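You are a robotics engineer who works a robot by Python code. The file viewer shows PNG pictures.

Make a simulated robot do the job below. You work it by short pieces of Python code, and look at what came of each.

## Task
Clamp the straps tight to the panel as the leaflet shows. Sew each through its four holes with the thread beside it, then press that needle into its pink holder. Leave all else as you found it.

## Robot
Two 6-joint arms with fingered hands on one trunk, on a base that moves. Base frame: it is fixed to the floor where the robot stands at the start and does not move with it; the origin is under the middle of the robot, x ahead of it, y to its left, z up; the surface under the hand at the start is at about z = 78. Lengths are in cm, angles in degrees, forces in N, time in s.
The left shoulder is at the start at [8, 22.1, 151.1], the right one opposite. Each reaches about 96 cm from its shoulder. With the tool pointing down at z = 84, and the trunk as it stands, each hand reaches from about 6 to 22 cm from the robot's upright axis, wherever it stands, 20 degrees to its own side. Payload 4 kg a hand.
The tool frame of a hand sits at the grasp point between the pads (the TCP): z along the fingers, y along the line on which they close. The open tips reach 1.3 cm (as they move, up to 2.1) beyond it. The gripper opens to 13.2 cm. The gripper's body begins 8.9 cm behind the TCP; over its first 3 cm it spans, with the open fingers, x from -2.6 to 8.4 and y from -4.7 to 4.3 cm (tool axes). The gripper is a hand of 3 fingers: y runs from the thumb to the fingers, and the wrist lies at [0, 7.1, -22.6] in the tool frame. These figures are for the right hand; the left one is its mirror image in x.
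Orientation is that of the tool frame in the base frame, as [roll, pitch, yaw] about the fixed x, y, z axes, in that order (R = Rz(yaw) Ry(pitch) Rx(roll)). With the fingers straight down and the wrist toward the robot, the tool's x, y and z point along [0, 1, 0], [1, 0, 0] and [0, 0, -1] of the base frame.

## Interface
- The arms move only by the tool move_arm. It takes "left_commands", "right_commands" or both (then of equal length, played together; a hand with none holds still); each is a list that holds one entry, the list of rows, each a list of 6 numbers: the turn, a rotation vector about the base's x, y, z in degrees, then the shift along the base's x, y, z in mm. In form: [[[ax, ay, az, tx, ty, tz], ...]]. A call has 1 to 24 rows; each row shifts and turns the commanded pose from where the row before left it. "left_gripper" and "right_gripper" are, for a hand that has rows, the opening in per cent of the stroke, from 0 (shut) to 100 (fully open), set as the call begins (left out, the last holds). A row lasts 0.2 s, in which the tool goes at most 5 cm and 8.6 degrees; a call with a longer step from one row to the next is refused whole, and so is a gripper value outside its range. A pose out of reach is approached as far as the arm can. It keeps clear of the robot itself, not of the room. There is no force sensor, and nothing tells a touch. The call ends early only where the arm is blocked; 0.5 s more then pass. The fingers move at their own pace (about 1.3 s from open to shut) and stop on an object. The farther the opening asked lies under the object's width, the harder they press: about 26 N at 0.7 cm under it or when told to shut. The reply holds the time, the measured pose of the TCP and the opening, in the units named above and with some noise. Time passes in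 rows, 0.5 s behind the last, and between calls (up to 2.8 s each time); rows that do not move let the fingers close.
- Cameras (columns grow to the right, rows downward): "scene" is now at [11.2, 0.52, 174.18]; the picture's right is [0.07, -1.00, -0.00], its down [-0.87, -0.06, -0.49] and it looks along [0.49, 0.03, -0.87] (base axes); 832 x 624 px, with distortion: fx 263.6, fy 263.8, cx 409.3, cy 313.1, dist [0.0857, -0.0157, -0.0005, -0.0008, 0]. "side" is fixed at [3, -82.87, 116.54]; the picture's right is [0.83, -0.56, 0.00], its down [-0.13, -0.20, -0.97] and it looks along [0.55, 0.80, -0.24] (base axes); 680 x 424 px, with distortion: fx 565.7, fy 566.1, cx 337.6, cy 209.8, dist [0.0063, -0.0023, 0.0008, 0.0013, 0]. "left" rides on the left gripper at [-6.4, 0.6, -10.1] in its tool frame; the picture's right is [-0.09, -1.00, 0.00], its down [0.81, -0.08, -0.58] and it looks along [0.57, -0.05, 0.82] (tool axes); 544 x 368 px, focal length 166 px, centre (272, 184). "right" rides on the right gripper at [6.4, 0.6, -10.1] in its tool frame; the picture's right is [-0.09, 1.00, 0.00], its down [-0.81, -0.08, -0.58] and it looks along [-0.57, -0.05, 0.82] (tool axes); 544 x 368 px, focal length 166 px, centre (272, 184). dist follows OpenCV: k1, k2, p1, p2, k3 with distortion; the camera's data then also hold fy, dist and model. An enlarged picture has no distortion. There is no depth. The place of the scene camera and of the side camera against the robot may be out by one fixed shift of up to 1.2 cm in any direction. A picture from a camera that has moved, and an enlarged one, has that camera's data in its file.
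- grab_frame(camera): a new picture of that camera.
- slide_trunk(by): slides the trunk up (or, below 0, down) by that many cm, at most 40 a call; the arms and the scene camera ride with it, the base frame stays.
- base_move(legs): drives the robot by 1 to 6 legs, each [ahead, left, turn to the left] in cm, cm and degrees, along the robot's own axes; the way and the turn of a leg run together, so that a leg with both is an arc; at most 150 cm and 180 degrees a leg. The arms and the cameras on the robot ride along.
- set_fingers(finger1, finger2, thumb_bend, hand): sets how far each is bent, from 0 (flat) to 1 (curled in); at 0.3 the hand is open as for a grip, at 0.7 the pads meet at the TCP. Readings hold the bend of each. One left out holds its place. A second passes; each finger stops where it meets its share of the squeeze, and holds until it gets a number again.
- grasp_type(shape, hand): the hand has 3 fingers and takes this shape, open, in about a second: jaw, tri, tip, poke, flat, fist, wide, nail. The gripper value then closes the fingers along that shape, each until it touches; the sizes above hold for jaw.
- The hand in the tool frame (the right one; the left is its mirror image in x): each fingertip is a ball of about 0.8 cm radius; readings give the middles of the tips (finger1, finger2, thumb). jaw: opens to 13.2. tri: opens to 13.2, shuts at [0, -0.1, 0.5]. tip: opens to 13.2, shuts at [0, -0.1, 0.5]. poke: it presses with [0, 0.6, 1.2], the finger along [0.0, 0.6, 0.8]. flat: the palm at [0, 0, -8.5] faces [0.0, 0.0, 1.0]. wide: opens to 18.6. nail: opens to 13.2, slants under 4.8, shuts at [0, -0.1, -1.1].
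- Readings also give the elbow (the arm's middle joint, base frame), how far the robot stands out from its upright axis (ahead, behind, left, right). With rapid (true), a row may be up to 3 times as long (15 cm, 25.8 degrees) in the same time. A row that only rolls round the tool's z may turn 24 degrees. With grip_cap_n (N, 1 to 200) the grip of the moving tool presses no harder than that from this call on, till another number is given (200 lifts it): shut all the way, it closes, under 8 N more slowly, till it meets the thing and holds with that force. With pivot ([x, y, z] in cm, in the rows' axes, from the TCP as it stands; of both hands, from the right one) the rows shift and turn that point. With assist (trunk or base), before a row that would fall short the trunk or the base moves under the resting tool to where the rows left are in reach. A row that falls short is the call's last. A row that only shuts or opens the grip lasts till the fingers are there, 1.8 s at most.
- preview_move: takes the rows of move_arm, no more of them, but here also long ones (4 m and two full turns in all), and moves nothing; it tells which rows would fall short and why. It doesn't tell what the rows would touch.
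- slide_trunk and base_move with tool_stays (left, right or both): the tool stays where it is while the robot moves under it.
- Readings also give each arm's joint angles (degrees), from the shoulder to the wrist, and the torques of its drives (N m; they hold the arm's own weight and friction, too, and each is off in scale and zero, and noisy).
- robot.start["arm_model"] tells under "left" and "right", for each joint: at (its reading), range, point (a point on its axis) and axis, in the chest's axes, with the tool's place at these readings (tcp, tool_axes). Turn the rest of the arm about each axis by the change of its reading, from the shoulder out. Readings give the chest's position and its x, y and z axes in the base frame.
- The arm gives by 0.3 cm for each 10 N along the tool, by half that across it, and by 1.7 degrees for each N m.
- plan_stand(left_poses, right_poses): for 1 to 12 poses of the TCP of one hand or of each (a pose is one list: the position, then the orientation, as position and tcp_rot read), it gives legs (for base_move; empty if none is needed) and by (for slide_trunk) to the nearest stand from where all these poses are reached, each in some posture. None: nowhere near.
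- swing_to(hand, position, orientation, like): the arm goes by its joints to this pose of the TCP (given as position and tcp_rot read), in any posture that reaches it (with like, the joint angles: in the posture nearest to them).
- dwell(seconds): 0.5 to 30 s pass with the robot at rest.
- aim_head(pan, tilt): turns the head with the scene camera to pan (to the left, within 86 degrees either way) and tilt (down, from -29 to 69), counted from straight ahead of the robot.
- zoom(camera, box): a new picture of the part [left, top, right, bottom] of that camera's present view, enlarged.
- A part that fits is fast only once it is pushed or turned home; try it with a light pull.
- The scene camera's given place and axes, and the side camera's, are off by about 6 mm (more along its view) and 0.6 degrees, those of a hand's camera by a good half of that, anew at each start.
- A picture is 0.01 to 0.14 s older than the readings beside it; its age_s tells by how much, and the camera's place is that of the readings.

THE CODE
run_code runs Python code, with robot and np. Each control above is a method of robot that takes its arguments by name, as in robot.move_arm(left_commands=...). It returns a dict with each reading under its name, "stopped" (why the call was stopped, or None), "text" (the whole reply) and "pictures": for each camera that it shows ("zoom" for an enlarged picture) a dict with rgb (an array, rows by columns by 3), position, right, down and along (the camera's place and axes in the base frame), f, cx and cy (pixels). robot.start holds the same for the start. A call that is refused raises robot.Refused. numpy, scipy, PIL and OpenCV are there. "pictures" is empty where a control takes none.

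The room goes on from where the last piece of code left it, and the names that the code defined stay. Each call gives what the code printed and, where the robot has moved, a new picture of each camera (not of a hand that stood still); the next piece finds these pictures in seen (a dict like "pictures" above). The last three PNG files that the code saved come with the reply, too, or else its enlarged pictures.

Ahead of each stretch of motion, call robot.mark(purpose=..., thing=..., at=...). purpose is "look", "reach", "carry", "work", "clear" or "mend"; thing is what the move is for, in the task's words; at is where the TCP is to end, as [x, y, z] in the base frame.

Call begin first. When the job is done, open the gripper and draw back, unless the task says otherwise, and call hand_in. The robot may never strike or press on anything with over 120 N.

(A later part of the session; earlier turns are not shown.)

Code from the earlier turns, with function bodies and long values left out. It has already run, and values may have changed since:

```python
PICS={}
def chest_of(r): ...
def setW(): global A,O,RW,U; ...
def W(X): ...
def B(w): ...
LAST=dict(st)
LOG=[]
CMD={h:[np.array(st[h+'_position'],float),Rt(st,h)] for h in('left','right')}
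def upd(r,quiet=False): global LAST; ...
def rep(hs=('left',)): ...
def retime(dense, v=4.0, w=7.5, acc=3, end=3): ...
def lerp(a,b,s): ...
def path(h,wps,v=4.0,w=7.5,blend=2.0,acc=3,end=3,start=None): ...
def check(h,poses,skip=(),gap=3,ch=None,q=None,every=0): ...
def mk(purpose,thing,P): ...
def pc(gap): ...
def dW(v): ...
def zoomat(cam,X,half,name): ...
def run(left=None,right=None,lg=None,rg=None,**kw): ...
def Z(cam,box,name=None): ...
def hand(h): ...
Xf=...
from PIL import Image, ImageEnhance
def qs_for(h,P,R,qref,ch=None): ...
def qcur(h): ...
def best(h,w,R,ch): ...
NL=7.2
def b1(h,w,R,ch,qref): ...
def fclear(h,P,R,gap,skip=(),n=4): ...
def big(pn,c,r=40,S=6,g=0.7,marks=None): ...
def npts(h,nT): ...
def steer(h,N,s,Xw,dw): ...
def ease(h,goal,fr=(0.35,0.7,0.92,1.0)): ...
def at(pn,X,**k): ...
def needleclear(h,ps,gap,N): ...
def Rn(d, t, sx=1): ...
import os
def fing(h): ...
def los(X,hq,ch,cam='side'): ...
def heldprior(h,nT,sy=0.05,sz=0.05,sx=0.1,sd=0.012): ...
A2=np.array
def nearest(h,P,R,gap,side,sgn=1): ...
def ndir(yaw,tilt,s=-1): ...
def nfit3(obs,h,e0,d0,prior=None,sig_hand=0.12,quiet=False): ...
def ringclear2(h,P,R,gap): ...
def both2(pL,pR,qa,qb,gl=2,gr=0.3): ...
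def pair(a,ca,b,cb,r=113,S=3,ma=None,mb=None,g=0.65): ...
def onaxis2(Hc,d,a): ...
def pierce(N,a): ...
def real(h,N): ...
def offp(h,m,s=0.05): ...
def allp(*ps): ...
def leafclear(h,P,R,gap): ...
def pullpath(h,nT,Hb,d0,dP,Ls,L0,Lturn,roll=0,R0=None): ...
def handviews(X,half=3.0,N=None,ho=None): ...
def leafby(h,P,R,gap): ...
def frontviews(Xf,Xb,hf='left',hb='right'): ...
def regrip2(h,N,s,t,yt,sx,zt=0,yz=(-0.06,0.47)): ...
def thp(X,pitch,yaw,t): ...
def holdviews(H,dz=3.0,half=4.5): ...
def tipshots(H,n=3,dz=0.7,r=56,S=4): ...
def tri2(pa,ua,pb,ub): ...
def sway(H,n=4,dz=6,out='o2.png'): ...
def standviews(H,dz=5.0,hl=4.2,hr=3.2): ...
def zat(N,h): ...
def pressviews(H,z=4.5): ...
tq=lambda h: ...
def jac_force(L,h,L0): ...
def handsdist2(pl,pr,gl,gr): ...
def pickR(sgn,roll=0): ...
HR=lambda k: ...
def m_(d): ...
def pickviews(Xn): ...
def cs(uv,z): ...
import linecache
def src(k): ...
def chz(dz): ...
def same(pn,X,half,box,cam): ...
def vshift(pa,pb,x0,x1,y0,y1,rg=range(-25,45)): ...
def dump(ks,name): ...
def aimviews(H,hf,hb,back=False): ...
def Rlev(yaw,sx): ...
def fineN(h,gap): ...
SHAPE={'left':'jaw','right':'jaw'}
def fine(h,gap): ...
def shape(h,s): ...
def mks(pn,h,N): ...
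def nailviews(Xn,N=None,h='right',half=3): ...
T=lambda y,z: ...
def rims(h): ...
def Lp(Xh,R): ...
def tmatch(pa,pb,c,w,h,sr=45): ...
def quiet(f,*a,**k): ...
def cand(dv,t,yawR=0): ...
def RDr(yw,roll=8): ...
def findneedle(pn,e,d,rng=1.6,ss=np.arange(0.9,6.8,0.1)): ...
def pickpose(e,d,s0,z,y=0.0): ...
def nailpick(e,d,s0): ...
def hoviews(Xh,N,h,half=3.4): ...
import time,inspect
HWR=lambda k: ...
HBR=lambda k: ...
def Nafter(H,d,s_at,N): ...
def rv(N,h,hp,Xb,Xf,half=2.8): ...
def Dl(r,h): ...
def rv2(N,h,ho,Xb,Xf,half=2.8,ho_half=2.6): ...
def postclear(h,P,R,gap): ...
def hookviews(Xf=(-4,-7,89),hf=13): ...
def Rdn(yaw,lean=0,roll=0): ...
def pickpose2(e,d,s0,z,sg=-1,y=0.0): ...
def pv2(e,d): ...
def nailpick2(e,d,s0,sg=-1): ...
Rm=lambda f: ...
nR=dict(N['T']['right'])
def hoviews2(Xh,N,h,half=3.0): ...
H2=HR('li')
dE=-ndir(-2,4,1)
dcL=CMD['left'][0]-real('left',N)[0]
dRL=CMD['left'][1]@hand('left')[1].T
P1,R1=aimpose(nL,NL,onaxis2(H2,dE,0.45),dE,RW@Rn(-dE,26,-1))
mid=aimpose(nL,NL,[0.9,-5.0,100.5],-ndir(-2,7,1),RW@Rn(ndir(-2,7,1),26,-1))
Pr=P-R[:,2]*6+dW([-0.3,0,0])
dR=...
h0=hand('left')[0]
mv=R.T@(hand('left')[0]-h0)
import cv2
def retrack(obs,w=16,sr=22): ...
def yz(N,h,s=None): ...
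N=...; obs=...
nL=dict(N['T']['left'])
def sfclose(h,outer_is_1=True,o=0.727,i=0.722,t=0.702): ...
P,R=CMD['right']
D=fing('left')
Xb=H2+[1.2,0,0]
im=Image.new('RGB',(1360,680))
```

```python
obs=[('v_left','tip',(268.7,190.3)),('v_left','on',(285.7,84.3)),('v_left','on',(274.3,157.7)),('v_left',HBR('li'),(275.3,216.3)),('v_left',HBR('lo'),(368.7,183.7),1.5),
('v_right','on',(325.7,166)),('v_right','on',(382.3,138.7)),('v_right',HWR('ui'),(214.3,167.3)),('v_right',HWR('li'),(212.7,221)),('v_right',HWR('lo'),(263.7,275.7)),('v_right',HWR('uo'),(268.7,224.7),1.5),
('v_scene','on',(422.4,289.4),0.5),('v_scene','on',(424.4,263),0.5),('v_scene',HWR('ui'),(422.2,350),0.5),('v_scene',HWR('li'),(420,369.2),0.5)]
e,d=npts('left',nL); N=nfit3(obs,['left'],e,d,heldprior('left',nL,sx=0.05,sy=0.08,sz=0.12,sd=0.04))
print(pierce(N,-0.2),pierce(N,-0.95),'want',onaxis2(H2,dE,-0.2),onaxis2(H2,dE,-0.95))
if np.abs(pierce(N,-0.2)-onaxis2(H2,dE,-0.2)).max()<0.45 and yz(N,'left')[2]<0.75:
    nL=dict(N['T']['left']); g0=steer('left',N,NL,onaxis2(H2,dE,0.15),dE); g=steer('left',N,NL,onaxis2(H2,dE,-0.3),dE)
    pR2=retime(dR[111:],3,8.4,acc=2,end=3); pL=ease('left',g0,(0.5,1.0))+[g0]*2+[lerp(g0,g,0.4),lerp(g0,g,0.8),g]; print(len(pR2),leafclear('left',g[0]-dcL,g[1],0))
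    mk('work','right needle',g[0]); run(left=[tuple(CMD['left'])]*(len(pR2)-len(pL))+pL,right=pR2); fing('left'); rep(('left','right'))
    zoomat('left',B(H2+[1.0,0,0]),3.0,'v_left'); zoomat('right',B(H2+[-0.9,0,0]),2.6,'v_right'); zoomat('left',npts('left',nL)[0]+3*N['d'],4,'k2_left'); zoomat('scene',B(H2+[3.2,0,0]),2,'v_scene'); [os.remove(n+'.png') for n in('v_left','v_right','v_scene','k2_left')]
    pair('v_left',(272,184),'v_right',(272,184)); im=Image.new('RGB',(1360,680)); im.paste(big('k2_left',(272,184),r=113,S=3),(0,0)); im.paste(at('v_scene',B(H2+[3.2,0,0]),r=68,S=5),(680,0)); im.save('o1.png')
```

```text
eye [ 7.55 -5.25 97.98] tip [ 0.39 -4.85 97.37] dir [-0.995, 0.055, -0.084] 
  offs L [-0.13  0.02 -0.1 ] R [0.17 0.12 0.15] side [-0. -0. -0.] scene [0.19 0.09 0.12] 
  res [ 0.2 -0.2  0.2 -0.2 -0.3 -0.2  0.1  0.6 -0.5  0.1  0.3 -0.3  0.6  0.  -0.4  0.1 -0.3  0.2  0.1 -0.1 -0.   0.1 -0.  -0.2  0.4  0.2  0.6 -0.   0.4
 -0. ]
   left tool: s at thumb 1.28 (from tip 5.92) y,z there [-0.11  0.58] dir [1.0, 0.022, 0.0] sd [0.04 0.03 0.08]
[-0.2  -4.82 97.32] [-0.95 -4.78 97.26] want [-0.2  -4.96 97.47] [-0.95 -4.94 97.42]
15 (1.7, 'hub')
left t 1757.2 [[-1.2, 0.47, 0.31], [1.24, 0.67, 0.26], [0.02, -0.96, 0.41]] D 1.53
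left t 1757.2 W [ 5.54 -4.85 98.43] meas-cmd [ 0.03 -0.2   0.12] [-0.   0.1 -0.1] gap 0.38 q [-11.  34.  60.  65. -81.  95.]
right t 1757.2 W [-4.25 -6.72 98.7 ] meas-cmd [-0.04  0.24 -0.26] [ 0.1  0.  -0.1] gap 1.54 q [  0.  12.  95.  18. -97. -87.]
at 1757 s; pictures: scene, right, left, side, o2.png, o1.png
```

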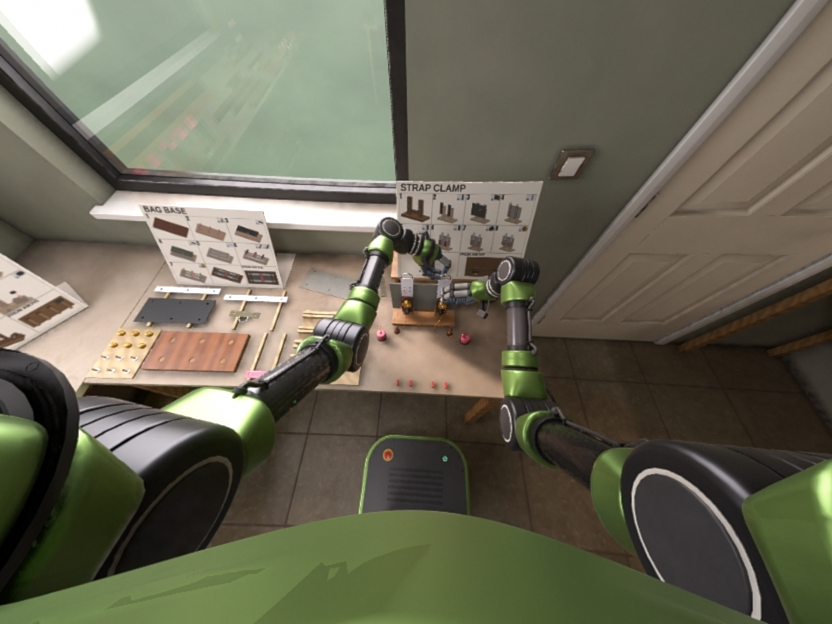

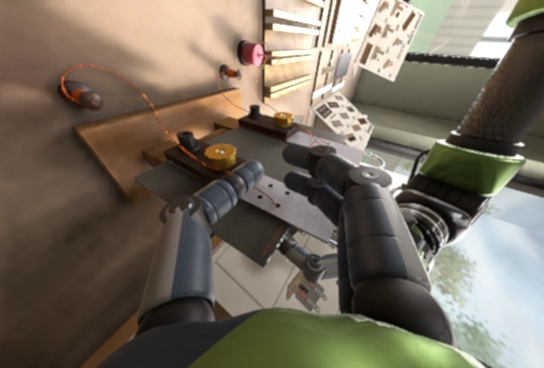

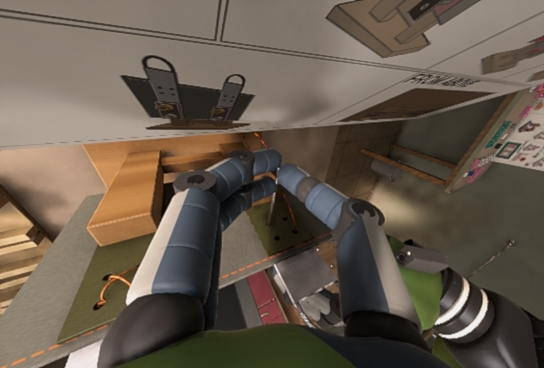

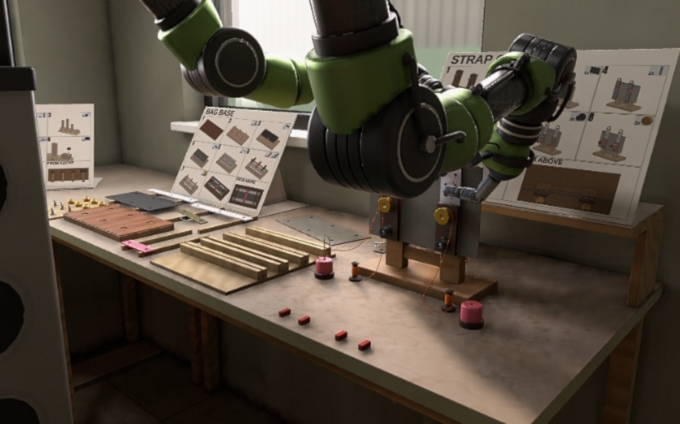

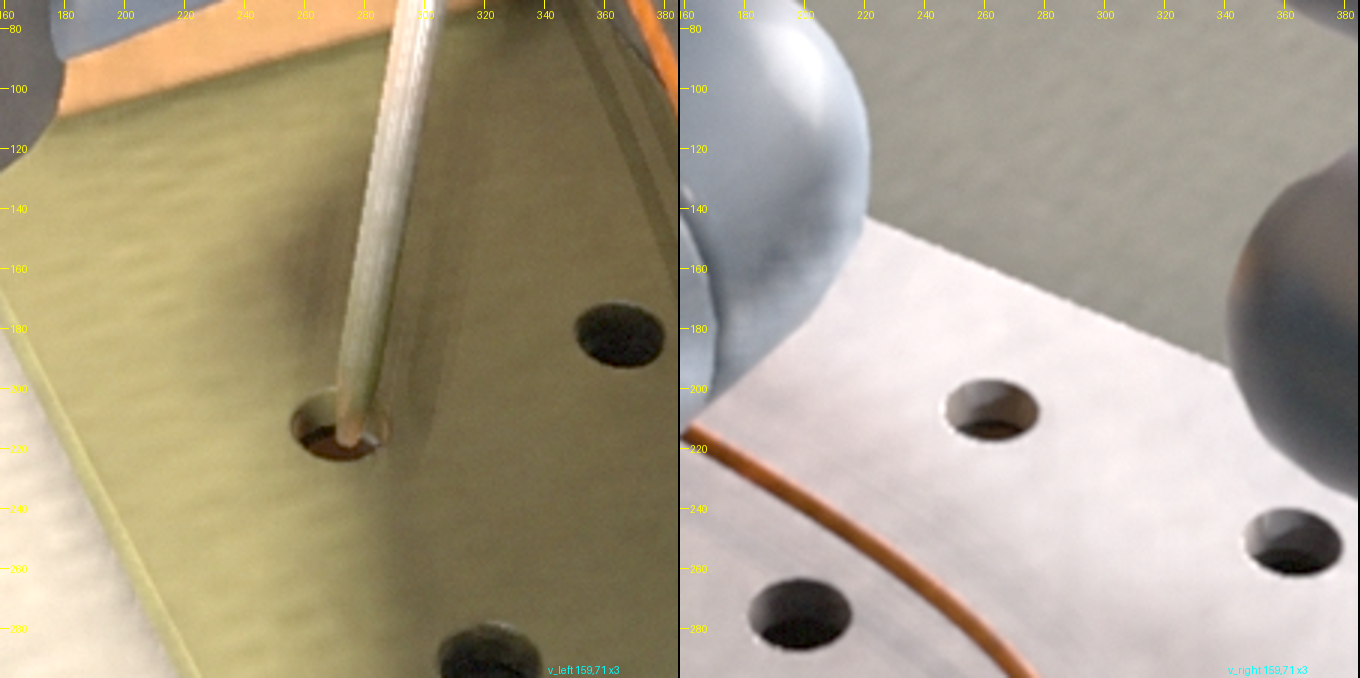

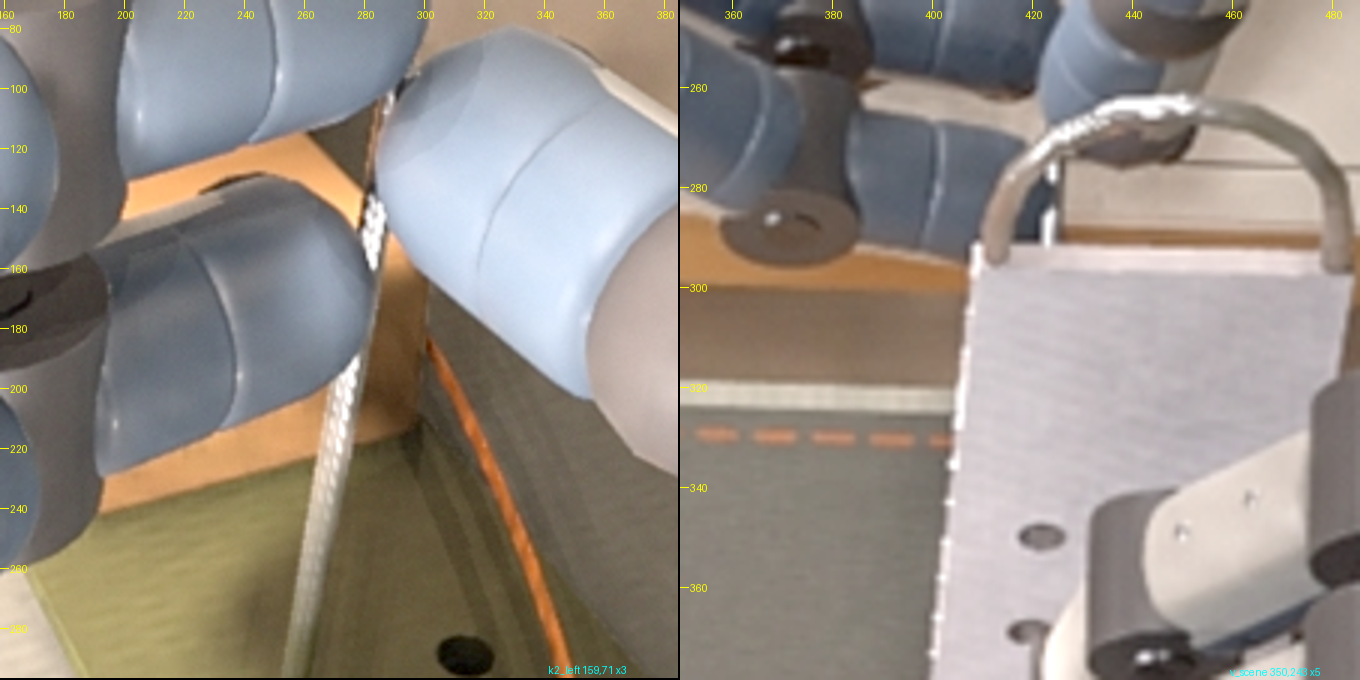

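```python
obs=[('v_left','tip',(274.7,219.7),1.3),('v_left','on',(297.3,84.3)),('v_left','on',(281.7,171)),('v_left',HBR('li'),(272,212.7)),('v_left',HBR('lo'),(365.7,182.7),1.5),('v_left',HBR('ui'),(322.3,290),2.5),
('v_right',HWR('ui'),(363.3,251.3),1.5),('v_right',HWR('li'),(263,207.3)),('v_right',HWR('lo'),(199,275.3),1.5),
('v_scene','on',(423.8,289.4),0.5),('v_scene',HWR('ui'),(422.2,350.2),0.5)]
nLp={'eT':nL['eT']+[0,0,0.04],'dT':nL['dT']}
e,d=npts('left',nL); N=nfit3(obs,['left'],e,d,allp(heldprior('left',nLp,sx=0.04,sy=0.04,sz=0.07,sd=0.02),offp('left',[-0.05,0.02,-0.05],0.1)))
print(pierce(N,-0.2),pierce(N,-0.95),'want',onaxis2(H2,dE,-0.2),onaxis2(H2,dE,-0.95))
assert np.abs(pierce(N,-0.6)-H2).max()<0.17
nL=dict(N['T']['left']); sL=yz(N,'left')[0]; s0=(H2[0]-W(N['e'])[0])/(N['d']@A); so=2.42; dp=s0-sL-so; d2=-ndir(-3.5,5,1); print(dp)
dcL=CMD['left'][0]-real('left',N)[0]; dcR=CMD['right'][0]-real('right',N)[0]
g0=steer('left',N,NL,onaxis2(H2,dE,-0.36),dE); fr=[0.06,0.13,0.22,0.33,0.46,0.6,0.73,0.85,0.95,1.0]
pL=[g0]+[steer('left',N,s0-dp*f,H2,(lambda v:v/np.linalg.norm(v))(dE*(1-f)+d2*f)) for f in fr]
print('L',nearest('left',pL[-1][0]-dcL,pL[-1][1],-0.2,1,-1),ringclear2('left',pL[-1][0]-dcL,pL[-1][1],0))
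Nn=Nafter(H2,d2,sL+so,N); Pg,Rg=regrip2('right',Nn,NL-1.12,-58,-5,-1,yz=(-0.07,0.47)); print('R',nearest('right',Pg-dcR,Rg,1.5,-1,-1),fclear('right',Pg-dcR,Rg,1.5,skip=('sR','pan','gR'),n=2))
pR=path('right',[(Pg+dW(d2)*0.5,Rg),(Pg,Rg)],v=0.45,blend=0.4,acc=2,end=3); print(len(pR),needleclear('right',pR,1.5,Nn))
assert nearest('left',pL[-1][0]-dcL,pL[-1][1],-0.2,1,-1)[0]>0.05 and nearest('right',Pg-dcR,Rg,1.5,-1,-1)[0]>0.05
mk('work','right needle',pL[-1][0]); run(left=pL,right=pR); rep(('left','right')); fing('left')
rv2(Nn,'right','left',H2+1.9*d2,H2+1.9*d2,ho_half=4.5)
```

```text
eye [ 6.86 -5.25 97.96] tip [-0.32 -4.96 97.51] dir [-0.997, 0.04, -0.063] 
  offs L [ 0.    0.02 -0.05] R [0.05 0.06 0.11] side [-0. -0. -0.] scene [0.19 0.09 0.13] 
  res [-0.3 -0.1 -0.5  0.6  0.3 -0.9  0.2  0.5 -1.   1.1 -0.2  0.  -0.   0.2  0.4 -0.2  0.1 -0.2 -0.2  0.1 -0.2 -0.4 -0.   0.2 -0.3  0.5 -0.   0. ]
   left tool: s at thumb 1.27 (from tip 5.93) y,z there [-0.13  0.59] dir [1.0, 0.027, -0.005] sd [0.04 0.03 0.06]
[-0.2  -4.97 97.52] [-0.95 -4.94 97.47] want [-0.2  -4.96 97.47] [-0.95 -4.94 97.42]
3.7883822510888576
L (-0.09, 'hub') [(0.39, 'palm'), (0.72, 'thumb')]
needle in tool [ 1.    0.09 -0.  ]
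R (0.17, 'hub') [(0.9, 'redR', 'thumb'), (1.1, 'nutR', 'thumb')]
8 [(1.39, 'thumb'), (1.11, 'thumb'), (0.87, 'thumb'), (0.68, 'thumb'), (0.57, 'thumb'), (0.55, 'thumb'), (0.55, 'thumb'), (0.54, 'fing')]
Traceback (most recent call last):
  File "code771", line 15, in <module>
    assert nearest('left',pL[-1][0]-dcL,pL[-1][1],-0.2,1,-1)[0]>0.05 and nearest('right',Pg-dcR,Rg,1.5,-1,-1)[0]>0.05
           ^^^^^^^^^^^^^^^^^^^^^^^^^^^^^^^^^^^^^^^^^^^^^^^^^^^^^^^^^^^^^^^^^^^^^^^^^^^^^^^^^^^^^^^^^^^^^^^^^^^^^^^^^^
AssertionError
at 1757 s; pictures: none, as the robot has not moved
```

```python
d2=-ndir(-6.5,6,1); so=2.42; dp=s0-sL-so
pL=[g0]+[steer('left',N,s0-dp*f,H2,(lambda v:v/np.linalg.norm(v))(dE*(1-f)+d2*f)) for f in fr]
cl=nearest('left',pL[-1][0]-dcL,pL[-1][1],-0.2,1,-1); print('L',cl,ringclear2('left',pL[-1][0]-dcL,pL[-1][1],0))
Nn=Nafter(H2,d2,sL+so,N); Pg,Rg=regrip2('right',Nn,NL-1.22,-58,-6,-1,yz=(-0.07,0.47)); cr=nearest('right',Pg-dcR,Rg,1.5,-1,-1); print('R',cr,nearest('right',Pg-dcR,Rg,-0.2,-1,-1),fclear('right',Pg-dcR,Rg,1.5,skip=('sR','pan','gR'),n=2))
pR=path('right',[(Pg+dW(d2)*0.5,Rg),(Pg,Rg)],v=0.45,blend=0.4,acc=2,end=3)
assert cl[0]>-0.01 and cr[0]>0.0
mk('work','right needle',pL[-1][0]); run(left=pL,right=pR); rep(('left','right')); fing('left')
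rv2(Nn,'right','left',H2+1.9*d2,H2+1.9*d2,ho_half=4.5)
```

```text
L (0.1, 'fing') [(0.61, 'palm'), (0.59, 'thumb')]
needle in tool [ 0.99  0.1  -0.  ]
R (0.1, 'fing') (-0.02, 'fing') [(0.8, 'redR', 'thumb'), (1.1, 'nutR', 'thumb')]
left t 1759.7 W [ 1.93 -4.94 98.28] meas-cmd [ 0.21 -0.27  0.16] [-0.   0.1 -0.1] gap 0.31 q [-11.  28.  69.  65. -85.  95.]
right t 1759.7 W [-2.82 -5.12 97.49] meas-cmd [ 0.13  0.12 -0.22] [ 0.  -0.3  0. ] gap 1.54 q [ -2.  12.  93.  16. -92. -84.]
left t 1759.7 [[-1.16, 0.38, 0.38], [1.24, 0.13, 0.13], [0.01, -0.87, 0.39]] D 1.12
at 1760 s; pictures: scene, right, left, side, o2.png, o1.png
```

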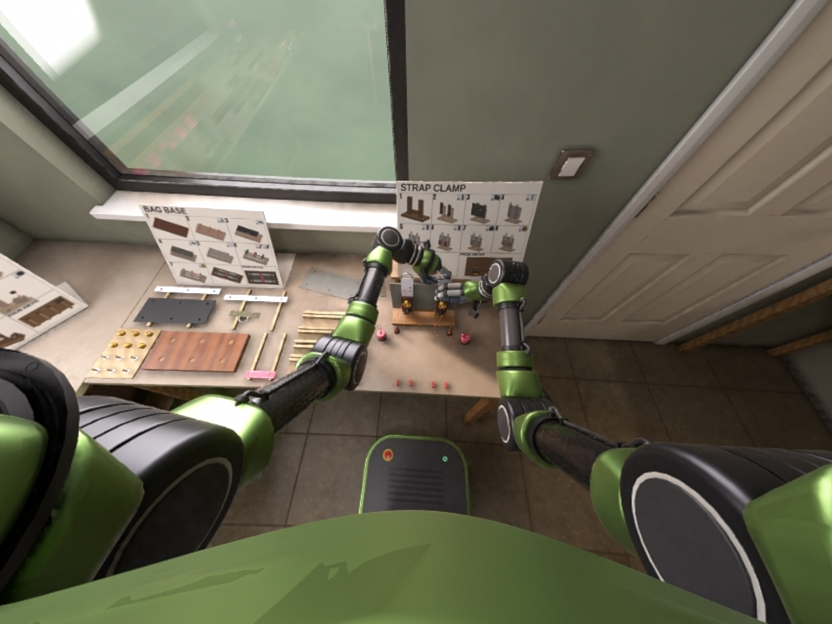

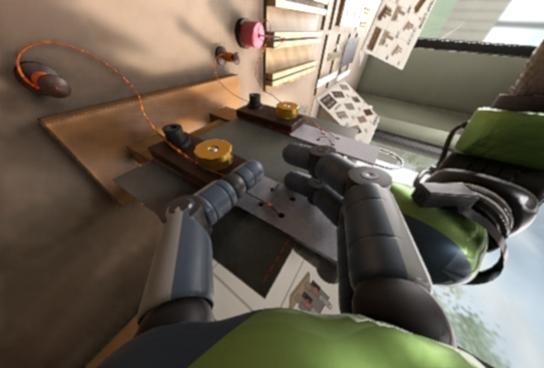

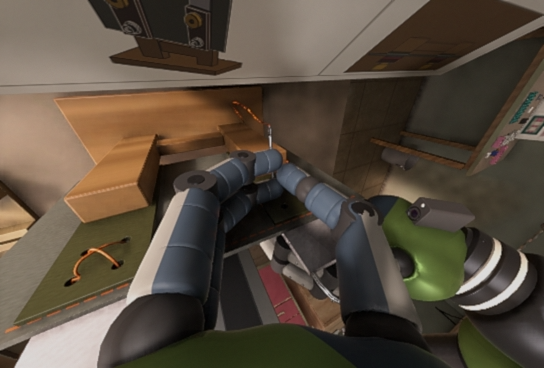

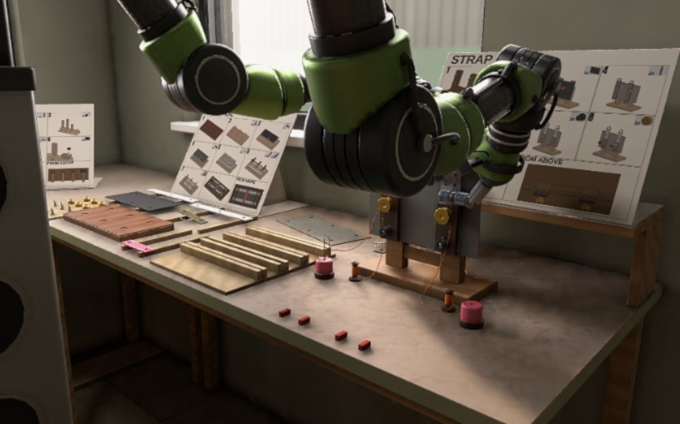

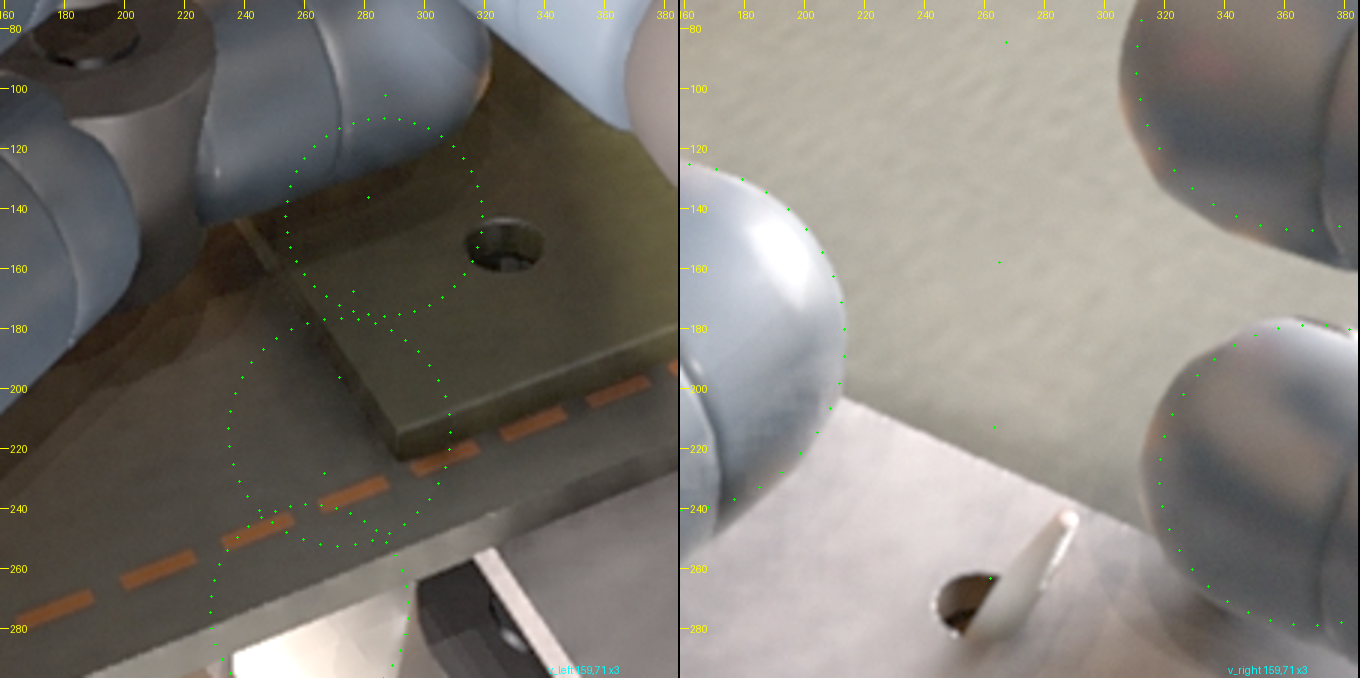

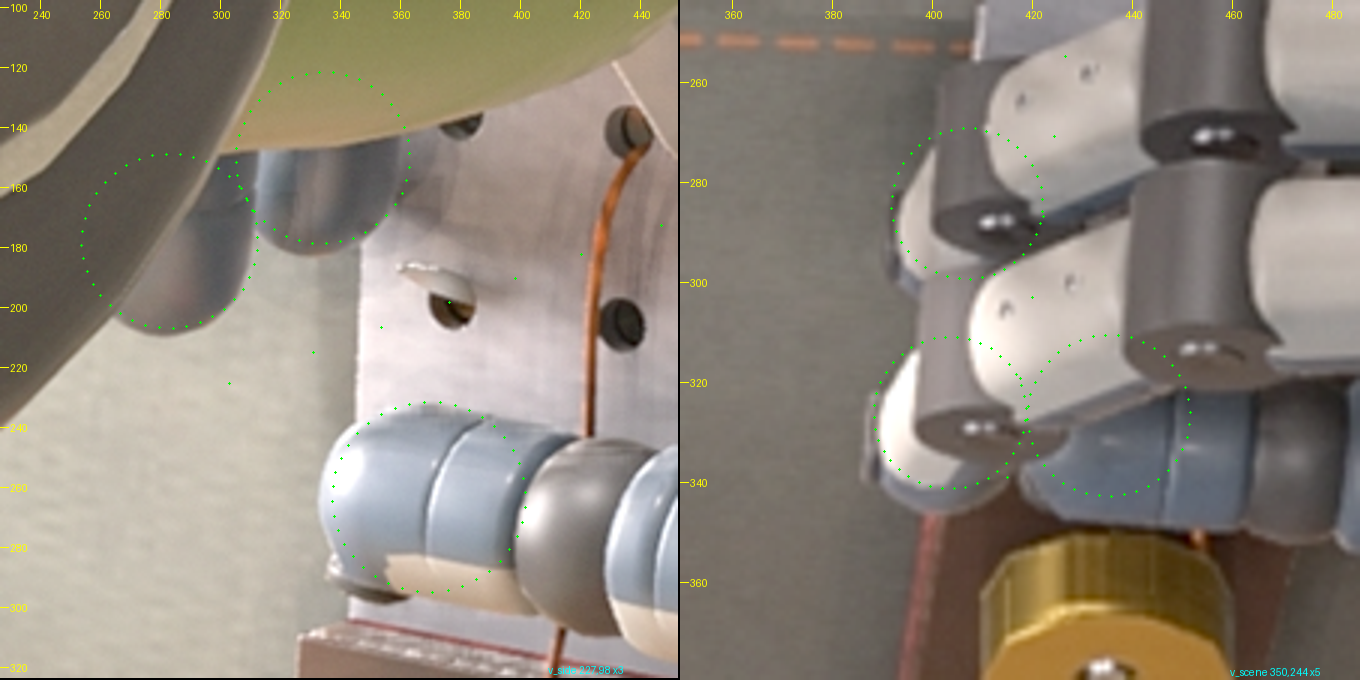

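```python
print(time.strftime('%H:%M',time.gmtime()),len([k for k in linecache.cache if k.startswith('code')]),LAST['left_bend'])
for n in('v_left','v_right','v_side','v_scene'): PICS['k'+n[1:]]=PICS[n]
Xe=B([4.6,-5.4,95]); zoomat('left',Xe,4,'e_left'); zoomat('scene',Xe,2.5,'e_scene'); zoomat('right',B(H2+[-0.9,0,0]),2.2,'e_right'); zoomat('side',B(H2+[-0.9,0,0]),2,'e_side'); [os.remove(n+'.png') for n in('e_left','e_right','e_scene','e_side')]
im=Image.new('RGB',(1360,680)); im.paste(big('e_left',(272,184),r=170,S=2,g=0.7),(0,0)); im.paste(big('e_right',(272,184),r=113,S=3),(680,0)); im.save('o2.png')
im=Image.new('RGB',(1360,680)); im.paste(at('e_side',B(H2+[-0.9,0,0]),r=56,S=6),(0,0)); im.paste(at('e_scene',Xe,r=85,S=4,g=0.7),(680,0)); im.save('o1.png')
```

```text
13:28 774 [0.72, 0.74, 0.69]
at 1760 s; pictures: o2.png, o1.png
```

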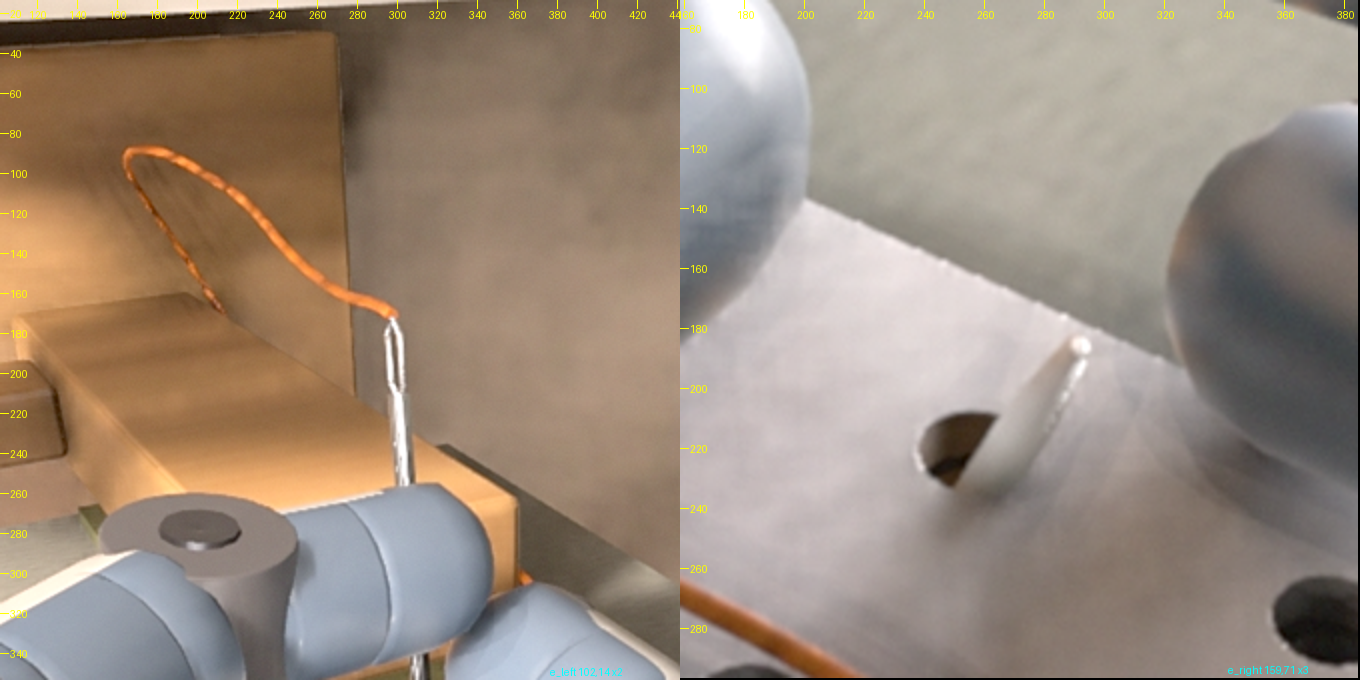

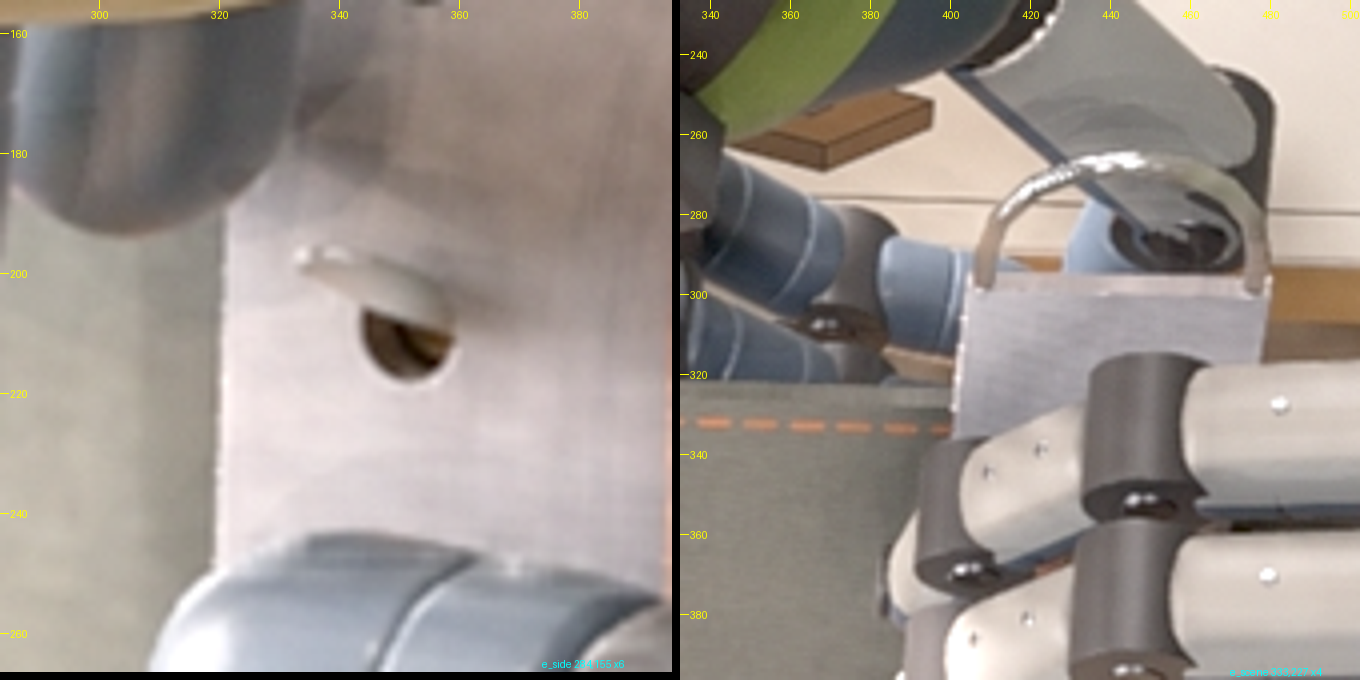

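```python
obs=[('e_left','eye',(298.5,172),1.5),('e_left','sh',(302,211.5),1.5),('e_left','on',(305,253)),('e_left','on',(312.5,348)),('k_left',HBR('ui'),(327.3,152.7),1.5),
('e_right','tip',(292.3,185.3),1.5),('e_right','on',(265.7,226),1.5),('e_right',HWR('li'),(256.3,221),2),('e_side','tip',(333.5,198),0.7),('e_side','on',(354,205),0.8),('e_side',HWR('li'),(352,209.2),0.7)]
N=nfit3(obs,['left','right'],B([5,-5.5,94.8]),dW(A2([-0.9,0.08,0.4])),offp('left',[0,0.02,-0.05],0.07))
dw=RW.T@N['d']; print('tilt',np.degrees(np.arcsin(dw[2])),pierce(N,-0.2),pierce(N,-0.95),'s at hole',(H2[0]-W(N['e'])[0])/dw[0])
P,R=real('left',N); print([(R.T@(N['e']+s*N['d']-P)).round(2).tolist() for s in(0,1,2,3,4,5,6)],LAST['left_fingertips'])
print('L panel',nearest('left',P,R,-0.5,1,-1),'torques',LAST['left_joint torques'],LOG[-2]['left_joint torques'])
```

```text
eye [ 4.87 -5.6  95.6 ] tip [-1.91 -4.93 97.91] dir [-0.943, 0.093, 0.32] 
  offs L [-0.06  0.15 -0.04] R [-0.1   0.15  0.09] side [-0.01  0.03  0.01] scene [0. 0. 0.] 
  res [-0.   0.2 -0.3 -0.6  0.   0.3 -1.2  1.1  0.1 -0.4  0.2  0.5  0.5  0.1 -0.1 -0.2 -0.4  0.2 -0.8  1.9  0.2]
   left tool: s at thumb 3.02 (from tip 4.18) y,z there [0.26 1.74] dir [0.912, -0.171, -0.374] sd [0.03 0.01 0.1 ]
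   right tool: s at thumb 8.42 (from tip -1.22) y,z there [ 0.82 -0.2 ] dir [0.865, 0.444, -0.236] sd [0.08 0.03 0.11]
tilt 18.68057000441354 [-0.2  -5.1  97.32] [-0.95 -5.03 97.58] s at hole 5.805959017413376
[[-2.75, 0.77, 2.87], [-1.84, 0.6, 2.5], [-0.93, 0.43, 2.12], [-0.02, 0.26, 1.75], [0.9, 0.09, 1.38], [1.81, -0.08, 1.0], [2.72, -0.25, 0.63]] [[-1.16, 0.38, 0.38], [1.24, 0.13, 0.13], [0.01, -0.87, 0.39]]
L panel (0.21, 'fing') torques [4.12, 15.32, 0.69, 7.25, 0.5, -0.28, -0.07] [4.14, 17.91, 0.92, 8.58, 0.6, 0.24, -0.13]
at 1760 s; pictures: none, as the robot has not moved
```

```python
ch=chest_of(LAST); dcL=CMD['left'][0]-real('left',N)[0]; dRL=CMD['left'][1]@hand('left')[1].T; dcR=CMD['right'][0]-real('right',N)[0]
eW=W(N['e']); dw=RW.T@N['d']; gp_=0.4; thT=A2([0,-0.9-gp_/2,0.41]); Rt=RW@Rn(ndir(-5,8,1),14,-1)
def thpose(c): return B(c)-Rt@thT+dcL,dRL@Rt
c0=eW-dw*1.33+[0,0,-0.1]; c1=eW-dw*0.88+[0,0,-0.1]; Hm=A2([-0.6,-5.03,97.42])
cs=[c1]
for sh,el,yw in((5.2,-14.5,4.5),(4.5,-8,3),(3.8,-1,2),(3.0,5,1),(2.3,9,0),(1.85,11,0)):
    k=(5.8-sh)/3.95; dd=ndir(-yw,el,1); cs.append(Hm*(1-k)+H2*k+dd*sh+(c1-eW)*(1-k)+dd*0.88*k)
print([c.round(2).tolist() for c in cs])
P,R=CMD['left']; app=path('left',[(P+dW([0.9,0,0.9]),lerp((P,R),thpose(c0),0.3)[1]),thpose(c0+[0.1,0,2.2]),thpose(c0)],v=1.0,w=4,blend=1,acc=2,end=3)
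push=path('left',[thpose(c) for c in cs],v=0.42,blend=0.4,acc=2,end=3,start=app[-1])
check('left',app+push,gap=gp_,skip=('gR','pan')); print(len(app),len(push),needleclear('left',app,gp_,N)); print('leaf',min(leafclear('left',p-dcL,r,gp_) for p,r in app+push),'panel',nearest('left',push[-1][0]-dcL,push[-1][1],gp_,1,-1),ringclear2('left',push[-1][0]-dcL,push[-1][1],gp_),'post',min(postclear('left',p-dcL,r,gp_) for p,r in app+push),fclear('left',app[-1][0]-dcL,Rt,gp_,n=3))
dF=A2([-0.946,0,-0.323]); SHAPE['right']='nail'
for t in(-8,-20,-35):
    Rr=RW@Rn(-dF,t,-1); Pr=B(H2+2.85*dF)-Rr@[0,-0.15,-0.38]; q=best('right',W(Pr),Rr,ch); print(t,b1('right',W(Pr),Rr,ch,qcur('right')),nearest('right',Pr,Rr,1.0,-1,-1),fclear('right',Pr,Rr,1.0,skip=('sR','pan','gR'),n=3),los(H2+3*dF,[('right',qs_for('right',Pr,Rr,qcur('right'),ch),1.0)],ch))
SHAPE['right']='jaw'
```

```text
[[5.7, -5.68, 95.22], [5.25, -5.49, 95.76], [4.69, -5.31, 96.5], [4.05, -5.18, 97.17], [3.25, -5.06, 97.64], [2.54, -4.97, 97.88], [2.08, -4.95, 97.96]]
left 23 rows; ikerr 0.0 joint margin (np.float64(30.1), 22, array([-14.,  28.,  74.,  52., -85.,  99.])) max step 3 end q [-14.  28.  74.  52. -85.  99.] 
   clear [(-0.1, 'leaflet', 'tip', 8), (0.1, 'sR', 'finger', 22), (0.4, 'sL', 'palm', 0), (0.7, 'shelf', 'tip', 8)]
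9 14 [(0.43, 'fing'), (0.89, 'fing'), (1.01, 'fing'), (1.08, 'fing'), (1.13, 'thumb'), (0.78, 'thumb'), (0.34, 'thumb'), (0.22, 'thumb'), (0.19, 'thumb')]
leaf (-0.3, 'fing') panel (0.27, 'hub') [(1.55, 'palm'), (0.45, 'thumb')] post (1.49, 'fing') [(-0.3, 'leaflet', 'fing'), (0.7, 'shelf', 'fing'), (1.5, 'sR', 'box')]
-8 (11, [-26, 16, 93, -38, -104, -70]) (0.66, 'fing') [(2.2, 'nutR', 'thumb'), (2.2, 'redR', 'thumb'), (3.0, 'postR', 'fing')] [('right', np.float64(1.5), 'tip')]
-20 (16, [-21, 13, 97, -26, -99, -73]) (0.73, 'fing') [(2.0, 'nutR', 'thumb'), (2.0, 'redR', 'thumb'), (3.0, 'postR', 'thumb')] [('right', np.float64(1.8), 'tip')]
-35 (23, [-13, 10, 99, -9, -92, -78]) (0.81, 'fing') [(1.7, 'redR', 'thumb'), (1.8, 'nutR', 'thumb'), (2.9, 'postR', 'thumb')] [('right', np.float64(1.8), 'cam')]
at 1760 s; pictures: none, as the robot has not moved
```

```python
def thpose(c,k=0.0):
    Rt=RW@Rn(ndir(7-12*k,9,1),7+5*k,-1); return B(c)-Rt@thT+dcL,dRL@Rt
c0=eW-dw*1.24+[0,0,-0.08]
P,R=CMD['left']; app=path('left',[(P+dW([1.0,0,0.9]),lerp((P,R),thpose(c0),0.3)[1]),thpose(c0+[0.25,0,2.2]),thpose(c0)],v=1.0,w=5,blend=1,acc=2,end=3)
ks_=[0,0.05,0.25,0.5,0.75,0.95,1.0]; push=path('left',[thpose(c,k) for c,k in zip(cs,ks_)],v=0.42,blend=0.4,acc=2,end=3,start=app[-1])
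check('left',app+push,gap=gp_,skip=('gR','pan')); nc=needleclear('left',app,gp_,N); lf=min(leafclear('left',p-dcL,r,gp_) for p,r in app+push); pn_=min(nearest('left',p-dcL,r,gp_,1,-1) for p,r in app+push); rg_=min(min(ringclear2('left',p-dcL,r,gp_)) for p,r in app+push); print(nc,lf,pn_,rg_)
P,R=CMD['right']; Rh=RW@Rn(-dF,-20,-1); Ph=B([-7.5,-7.5,102.5]); pR=path('right',[(P-R[:,2]*2.5+dW([-1.2,0,0]),R),(Ph,Rh)],v=1.3,w=5,blend=1.5,acc=2,end=3); check('right',pR,gap=1.5,skip=('sR',)); print(fclear('right',Ph,Rh,13.2,n=3),ringclear2('right',Ph,Rh,13.2)); both2(app,pR,qcur('left'),qcur('right'),gp_,1.5)
assert min(x[0] for x in nc)>0.05 and lf[0]>0.15 and pn_[0]>0.05 and rg_[0]>0.1
mk('mend','right needle',app[-1][0]); run(left=app,right=pR,lg=pc(gp_)); rep(('left','right')); zoomat('left',B(eW),3,'a_left'); os.remove('a_left.png')
mk('work','right needle',push[-1][0]); run(left=push); rep(('left',))
Xf=B(H2+2.8*dF); zoomat('left',B(H2+[1.6,0,0.5]),3.5,'v_left'); zoomat('side',Xf,3,'v_side'); zoomat('right',Xf,4.5,'v_right'); [os.remove(n+'.png') for n in('v_left','v_right','v_side')]
pair('a_left',(272,184),'v_left',(272,184)); im=Image.new('RGB',(1360,680)); im.paste(at('v_side',Xf,r=113,S=3),(0,0)); im.paste(big('v_right',(272,184),r=170,S=2),(680,0)); im.save('o1.png')
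```

```text
left 23 rows; ikerr 0.0 joint margin (np.float64(30.4), 22, array([-15.,  28.,  75.,  50., -85.,  99.])) max step 5 end q [-15.  28.  75.  50. -85.  99.] 
   clear [(-0.4, 'sR', 'box', 8), (0.4, 'sL', 'palm', 0), (0.6, 'leaflet', 'tip', 8), (1.1, 'postR', 'tip', 11)]
[(0.4, 'fing'), (0.82, 'fing'), (0.99, 'fing'), (1.03, 'fing'), (1.07, 'fing'), (0.83, 'thumb'), (0.33, 'thumb'), (0.19, 'thumb'), (0.16, 'thumb')] (0.3, 'fing') (0.18, 'hub') (-1.03, 'box')
right 11 rows; ikerr 0.0 joint margin (np.float64(5.4), 10, array([ -19.,    9.,  114.,  -27., -110.,  -80.])) max step 6 end q [ -19.    9.  114.  -27. -110.  -80.] 
   clear [(0.6, 'pan', 'tip', 0), (0.9, 'gR', 'tip', 0), (1.2, 'redR', 'tip', 0), (4.1, 'nutR', 'tip', 3)]
[(5.9, 'sR', 'fing'), (6.1, 'sL', 'hub'), (6.3, 'pan', 'thumb')] [(6.48, 'hub'), (6.12, 'fing')]
arms (np.float64(2.1), 'tip', 'tip') [2.1, 3.5, 5.2, 5.8, 5.1, 4.7, 4.4, 4.3, 4.4, 4.6, 4.7] 
 hands [2.0, 3.5, 4.9, 4.4, 3.9, 3.7, 3.4, 3.4, 3.6, 3.8, 3.9]
Traceback (most recent call last):
  File "code776", line 8, in <module>
    assert min(x[0] for x in nc)>0.05 and lf[0]>0.15 and pn_[0]>0.05 and rg_[0]>0.1
           ^^^^^^^^^^^^^^^^^^^^^^^^^^^^^^^^^^^^^^^^^^^^^^^^^^^^^^^^^^^^^^^^^^^^^^^^
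AssertionError
at 1760 s; pictures: none, as the robot has not moved
```

```python
out=[]
for yw in(0,4,8,12):
  for tl in(1,3,5,7):
    for t in(-6,0,7,14,20):
        Rt=RW@Rn(ndir(yw,tl,1),t,-1); a=leafclear('left',B(c0)-Rt@thT,Rt,gp_)[0]; b=min(ringclear2('left',B(c1)-Rt@thT,Rt,gp_))[0]; q=b1('left',W(B(c0)-Rt@thT),Rt,ch,qcur('left')) if min(a,b)>0.15 else None
        if q: out.append((min(a,b-0.2),yw,tl,t,a,b))
out.sort(reverse=True); print(out[:5]); _,yw0,tl0,t0,_,_=out[0]
def thpose(c,k=0.0):
    k=min(1,k*1.5); Rt=RW@Rn(ndir(yw0+(-5-yw0)*k,tl0+(5-tl0)*k,1),t0+(17-t0)*k,-1); return B(c)-Rt@thT+dcL,dRL@Rt
P,R=CMD['left']; app=path('left',[(P+dW([1.2,0,0.9]),lerp((P,R),thpose(c0),0.15)[1]),thpose(c0+[0.25,0,2.2]),thpose(c0)],v=1.0,w=5,blend=1,acc=2,end=3)
push=path('left',[thpose(c,k) for c,k in zip(cs,ks_)],v=0.42,blend=0.4,acc=2,end=3,start=app[-1])
check('left',app+push,gap=gp_,skip=('gR','pan')); nc=needleclear('left',app,gp_,N); lf=min(leafclear('left',p-dcL,r,gp_) for p,r in app+push); pn_=min(nearest('left',p-dcL,r,gp_,1,-1) for p,r in app+push); rg_=min(min(ringclear2('left',p-dcL,r,gp_)) for p,r in app+push); print(nc,lf,pn_,rg_)
assert min(x[0] for x in nc)>0.05 and lf[0]>0.15 and pn_[0]>0.05 and rg_[0]>0.1
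mk('mend','right needle',app[-1][0]); run(left=app,right=pR,lg=pc(gp_)); rep(('left','right')); zoomat('left',B(eW),3,'a_left'); os.remove('a_left.png')
mk('work','right needle',push[-1][0]); run(left=push); rep(('left',))
Xf=B(H2+2.8*dF); zoomat('left',B(H2+[1.6,0,0.5]),3.5,'v_left'); zoomat('side',Xf,3,'v_side'); zoomat('right',Xf,4.5,'v_right'); [os.remove(n+'.png') for n in('v_left','v_right','v_side')]
pair('a_left',(272,184),'v_left',(272,184)); im=Image.new('RGB',(1360,680)); im.paste(at('v_side',Xf,r=113,S=3),(0,0)); im.paste(big('v_right',(272,184),r=170,S=2),(680,0)); im.save('o1.png')
```

```text
[(0.38999999999999996, 12, 1, -6, 0.8, 0.59), (0.33, 8, 1, -6, 0.7, 0.53), (0.3, 12, 1, 20, 0.3, 1.19), (0.3, 8, 1, 14, 0.3, 0.82), (0.3, 4, 1, 7, 0.3, 0.52)]
left 24 rows; ikerr 0.0 joint margin (np.float64(29.1), 23, array([-13.,  30.,  70.,  56., -86.,  98.])) max step 6 end q [-13.  30.  70.  56. -86.  98.] 
   clear [(0.4, 'leaflet', 'cam', 10), (0.5, 'sL', 'palm', 0), (0.6, 'sR', 'palm', 23), (1.2, 'postR', 'tip', 12)]
[(0.43, 'fing'), (0.94, 'fing'), (1.11, 'fing'), (1.16, 'fing'), (1.21, 'fing'), (1.26, 'fing'), (1.21, 'thumb'), (0.96, 'thumb'), (0.36, 'thumb'), (0.19, 'thumb'), (0.24, 'thumb')] (0.8, 'fing') (0.46, 'hub') (-0.31, 'box')
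Traceback (most recent call last):
  File "code777", line 13, in <module>
    assert min(x[0] for x in nc)>0.05 and lf[0]>0.15 and pn_[0]>0.05 and rg_[0]>0.1
           ^^^^^^^^^^^^^^^^^^^^^^^^^^^^^^^^^^^^^^^^^^^^^^^^^^^^^^^^^^^^^^^^^^^^^^^^
AssertionError
at 1760 s; pictures: none, as the robot has not moved
```

```python
def mkpaths(y0,l0,t0,y1,l1,t1,sp):
    def thp_(c,k=0.0):
        k=min(1,k*sp); Rt=RW@Rn(ndir(y0+(y1-y0)*k,l0+(l1-l0)*k,1),t0+(t1-t0)*k,-1); return B(c)-Rt@thT+dcL,dRL@Rt
    P,R=CMD['left']; app=path('left',[(P+dW([1.2,0,0.9]),lerp((P,R),thp_(c0),0.15)[1]),thp_(c0+[0.25,0,2.2]),thp_(c0)],v=1.0,w=5,blend=1,acc=2,end=3)
    push=path('left',[thp_(c,k) for c,k in zip(cs,ks_)],v=0.42,blend=0.4,acc=2,end=3,start=app[-1]); al=app+push
    return app,push,(min(leafclear('left',p-dcL,r,gp_)[0] for p,r in al),min(nearest('left',p-dcL,r,gp_,1,-1)[0] for p,r in al),min(min(ringclear2('left',p-dcL,r,gp_))[0] for p,r in al))
res=[]
for st in((8,1,14),(12,1,20),(4,1,7),(4,0,16),(8,-1,20)):
    for en in((-5,2,24),(-5,0,20),(-3,2,20)):
        for sp in(1.5,3):
            a_,p_,c_=mkpaths(*st,*en,sp); res.append((min(c_[0],c_[1]+0.1,c_[2]),st,en,sp,c_))
res.sort(reverse=True); print(res[:4]); _,st,en,sp,c_=res[0]; app,push,c_=mkpaths(*st,*en,sp); nc=needleclear('left',app,gp_,N); check('left',app+push,gap=gp_,skip=('gR','pan')); print(nc)
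assert min(x[0] for x in nc)>0.05 and res[0][0]>0.15
mk('mend','right needle',app[-1][0]); run(left=app,right=pR,lg=pc(gp_)); rep(('left','right')); zoomat('left',B(eW),3,'a_left'); os.remove('a_left.png')
mk('work','right needle',push[-1][0]); run(left=push); rep(('left',))
Xf=B(H2+2.8*dF); zoomat('left',B(H2+[1.6,0,0.5]),3.5,'v_left'); zoomat('side',Xf,3,'v_side'); zoomat('right',Xf,4.5,'v_right'); [os.remove(n+'.png') for n in('v_left','v_right','v_side')]
pair('a_left',(272,184),'v_left',(272,184)); im=Image.new('RGB',(1360,680)); im.paste(at('v_side',Xf,r=113,S=3),(0,0)); im.paste(big('v_right',(272,184),r=170,S=2),(680,0)); im.save('o1.png')
```

```text
[(0.3, (12, 1, 20), (-3, 2, 20), 3, (0.3, 0.4, 1.03)), (0.3, (12, 1, 20), (-3, 2, 20), 1.5, (0.3, 0.4, 1.03)), (0.3, (12, 1, 20), (-5, 2, 24), 3, (0.3, 0.54, 0.88)), (0.3, (12, 1, 20), (-5, 2, 24), 1.5, (0.3, 0.54, 0.88))]
left 23 rows; ikerr 0.0 joint margin (np.float64(29.6), 22, array([-12.,  30.,  68.,  59., -85., 100.])) max step 3 end q [-12.  30.  68.  59. -85. 100.] 
   clear [(0.2, 'sL', 'palm', 0), (0.4, 'leaflet', 'tip', 8), (0.5, 'shelf', 'tip', 8), (0.8, 'postR', 'tip', 11)]
[(0.38, 'fing'), (0.79, 'fing'), (0.87, 'fing'), (0.8, 'fing'), (0.73, 'fing'), (0.56, 'fing'), (0.32, 'thumb'), (0.19, 'thumb'), (0.19, 'thumb')]
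Traceback (most recent call last):
  File "code778", line 14, in <module>
    mk('mend','right needle',app[-1][0]); run(left=app,right=pR,lg=pc(gp_)); rep(('left','right')); zoomat('left',B(eW),3,'a_left'); os.remove('a_left.png')
                                                                             ~~~^^^^^^^^^^^^^^^^^^
  File "code24", line 12, in rep
    e=W(r[h+'_position'])-W(CMD[h][0]); er=RW.T@Rot.from_matrix(Rt(r,h)@CMD[h][1].T).as_rotvec(degrees=True)
                                                                ~~^^^^^
TypeError: 'numpy.ndarray' object is not callable
at 1763 s; pictures: scene, right, left, side
```

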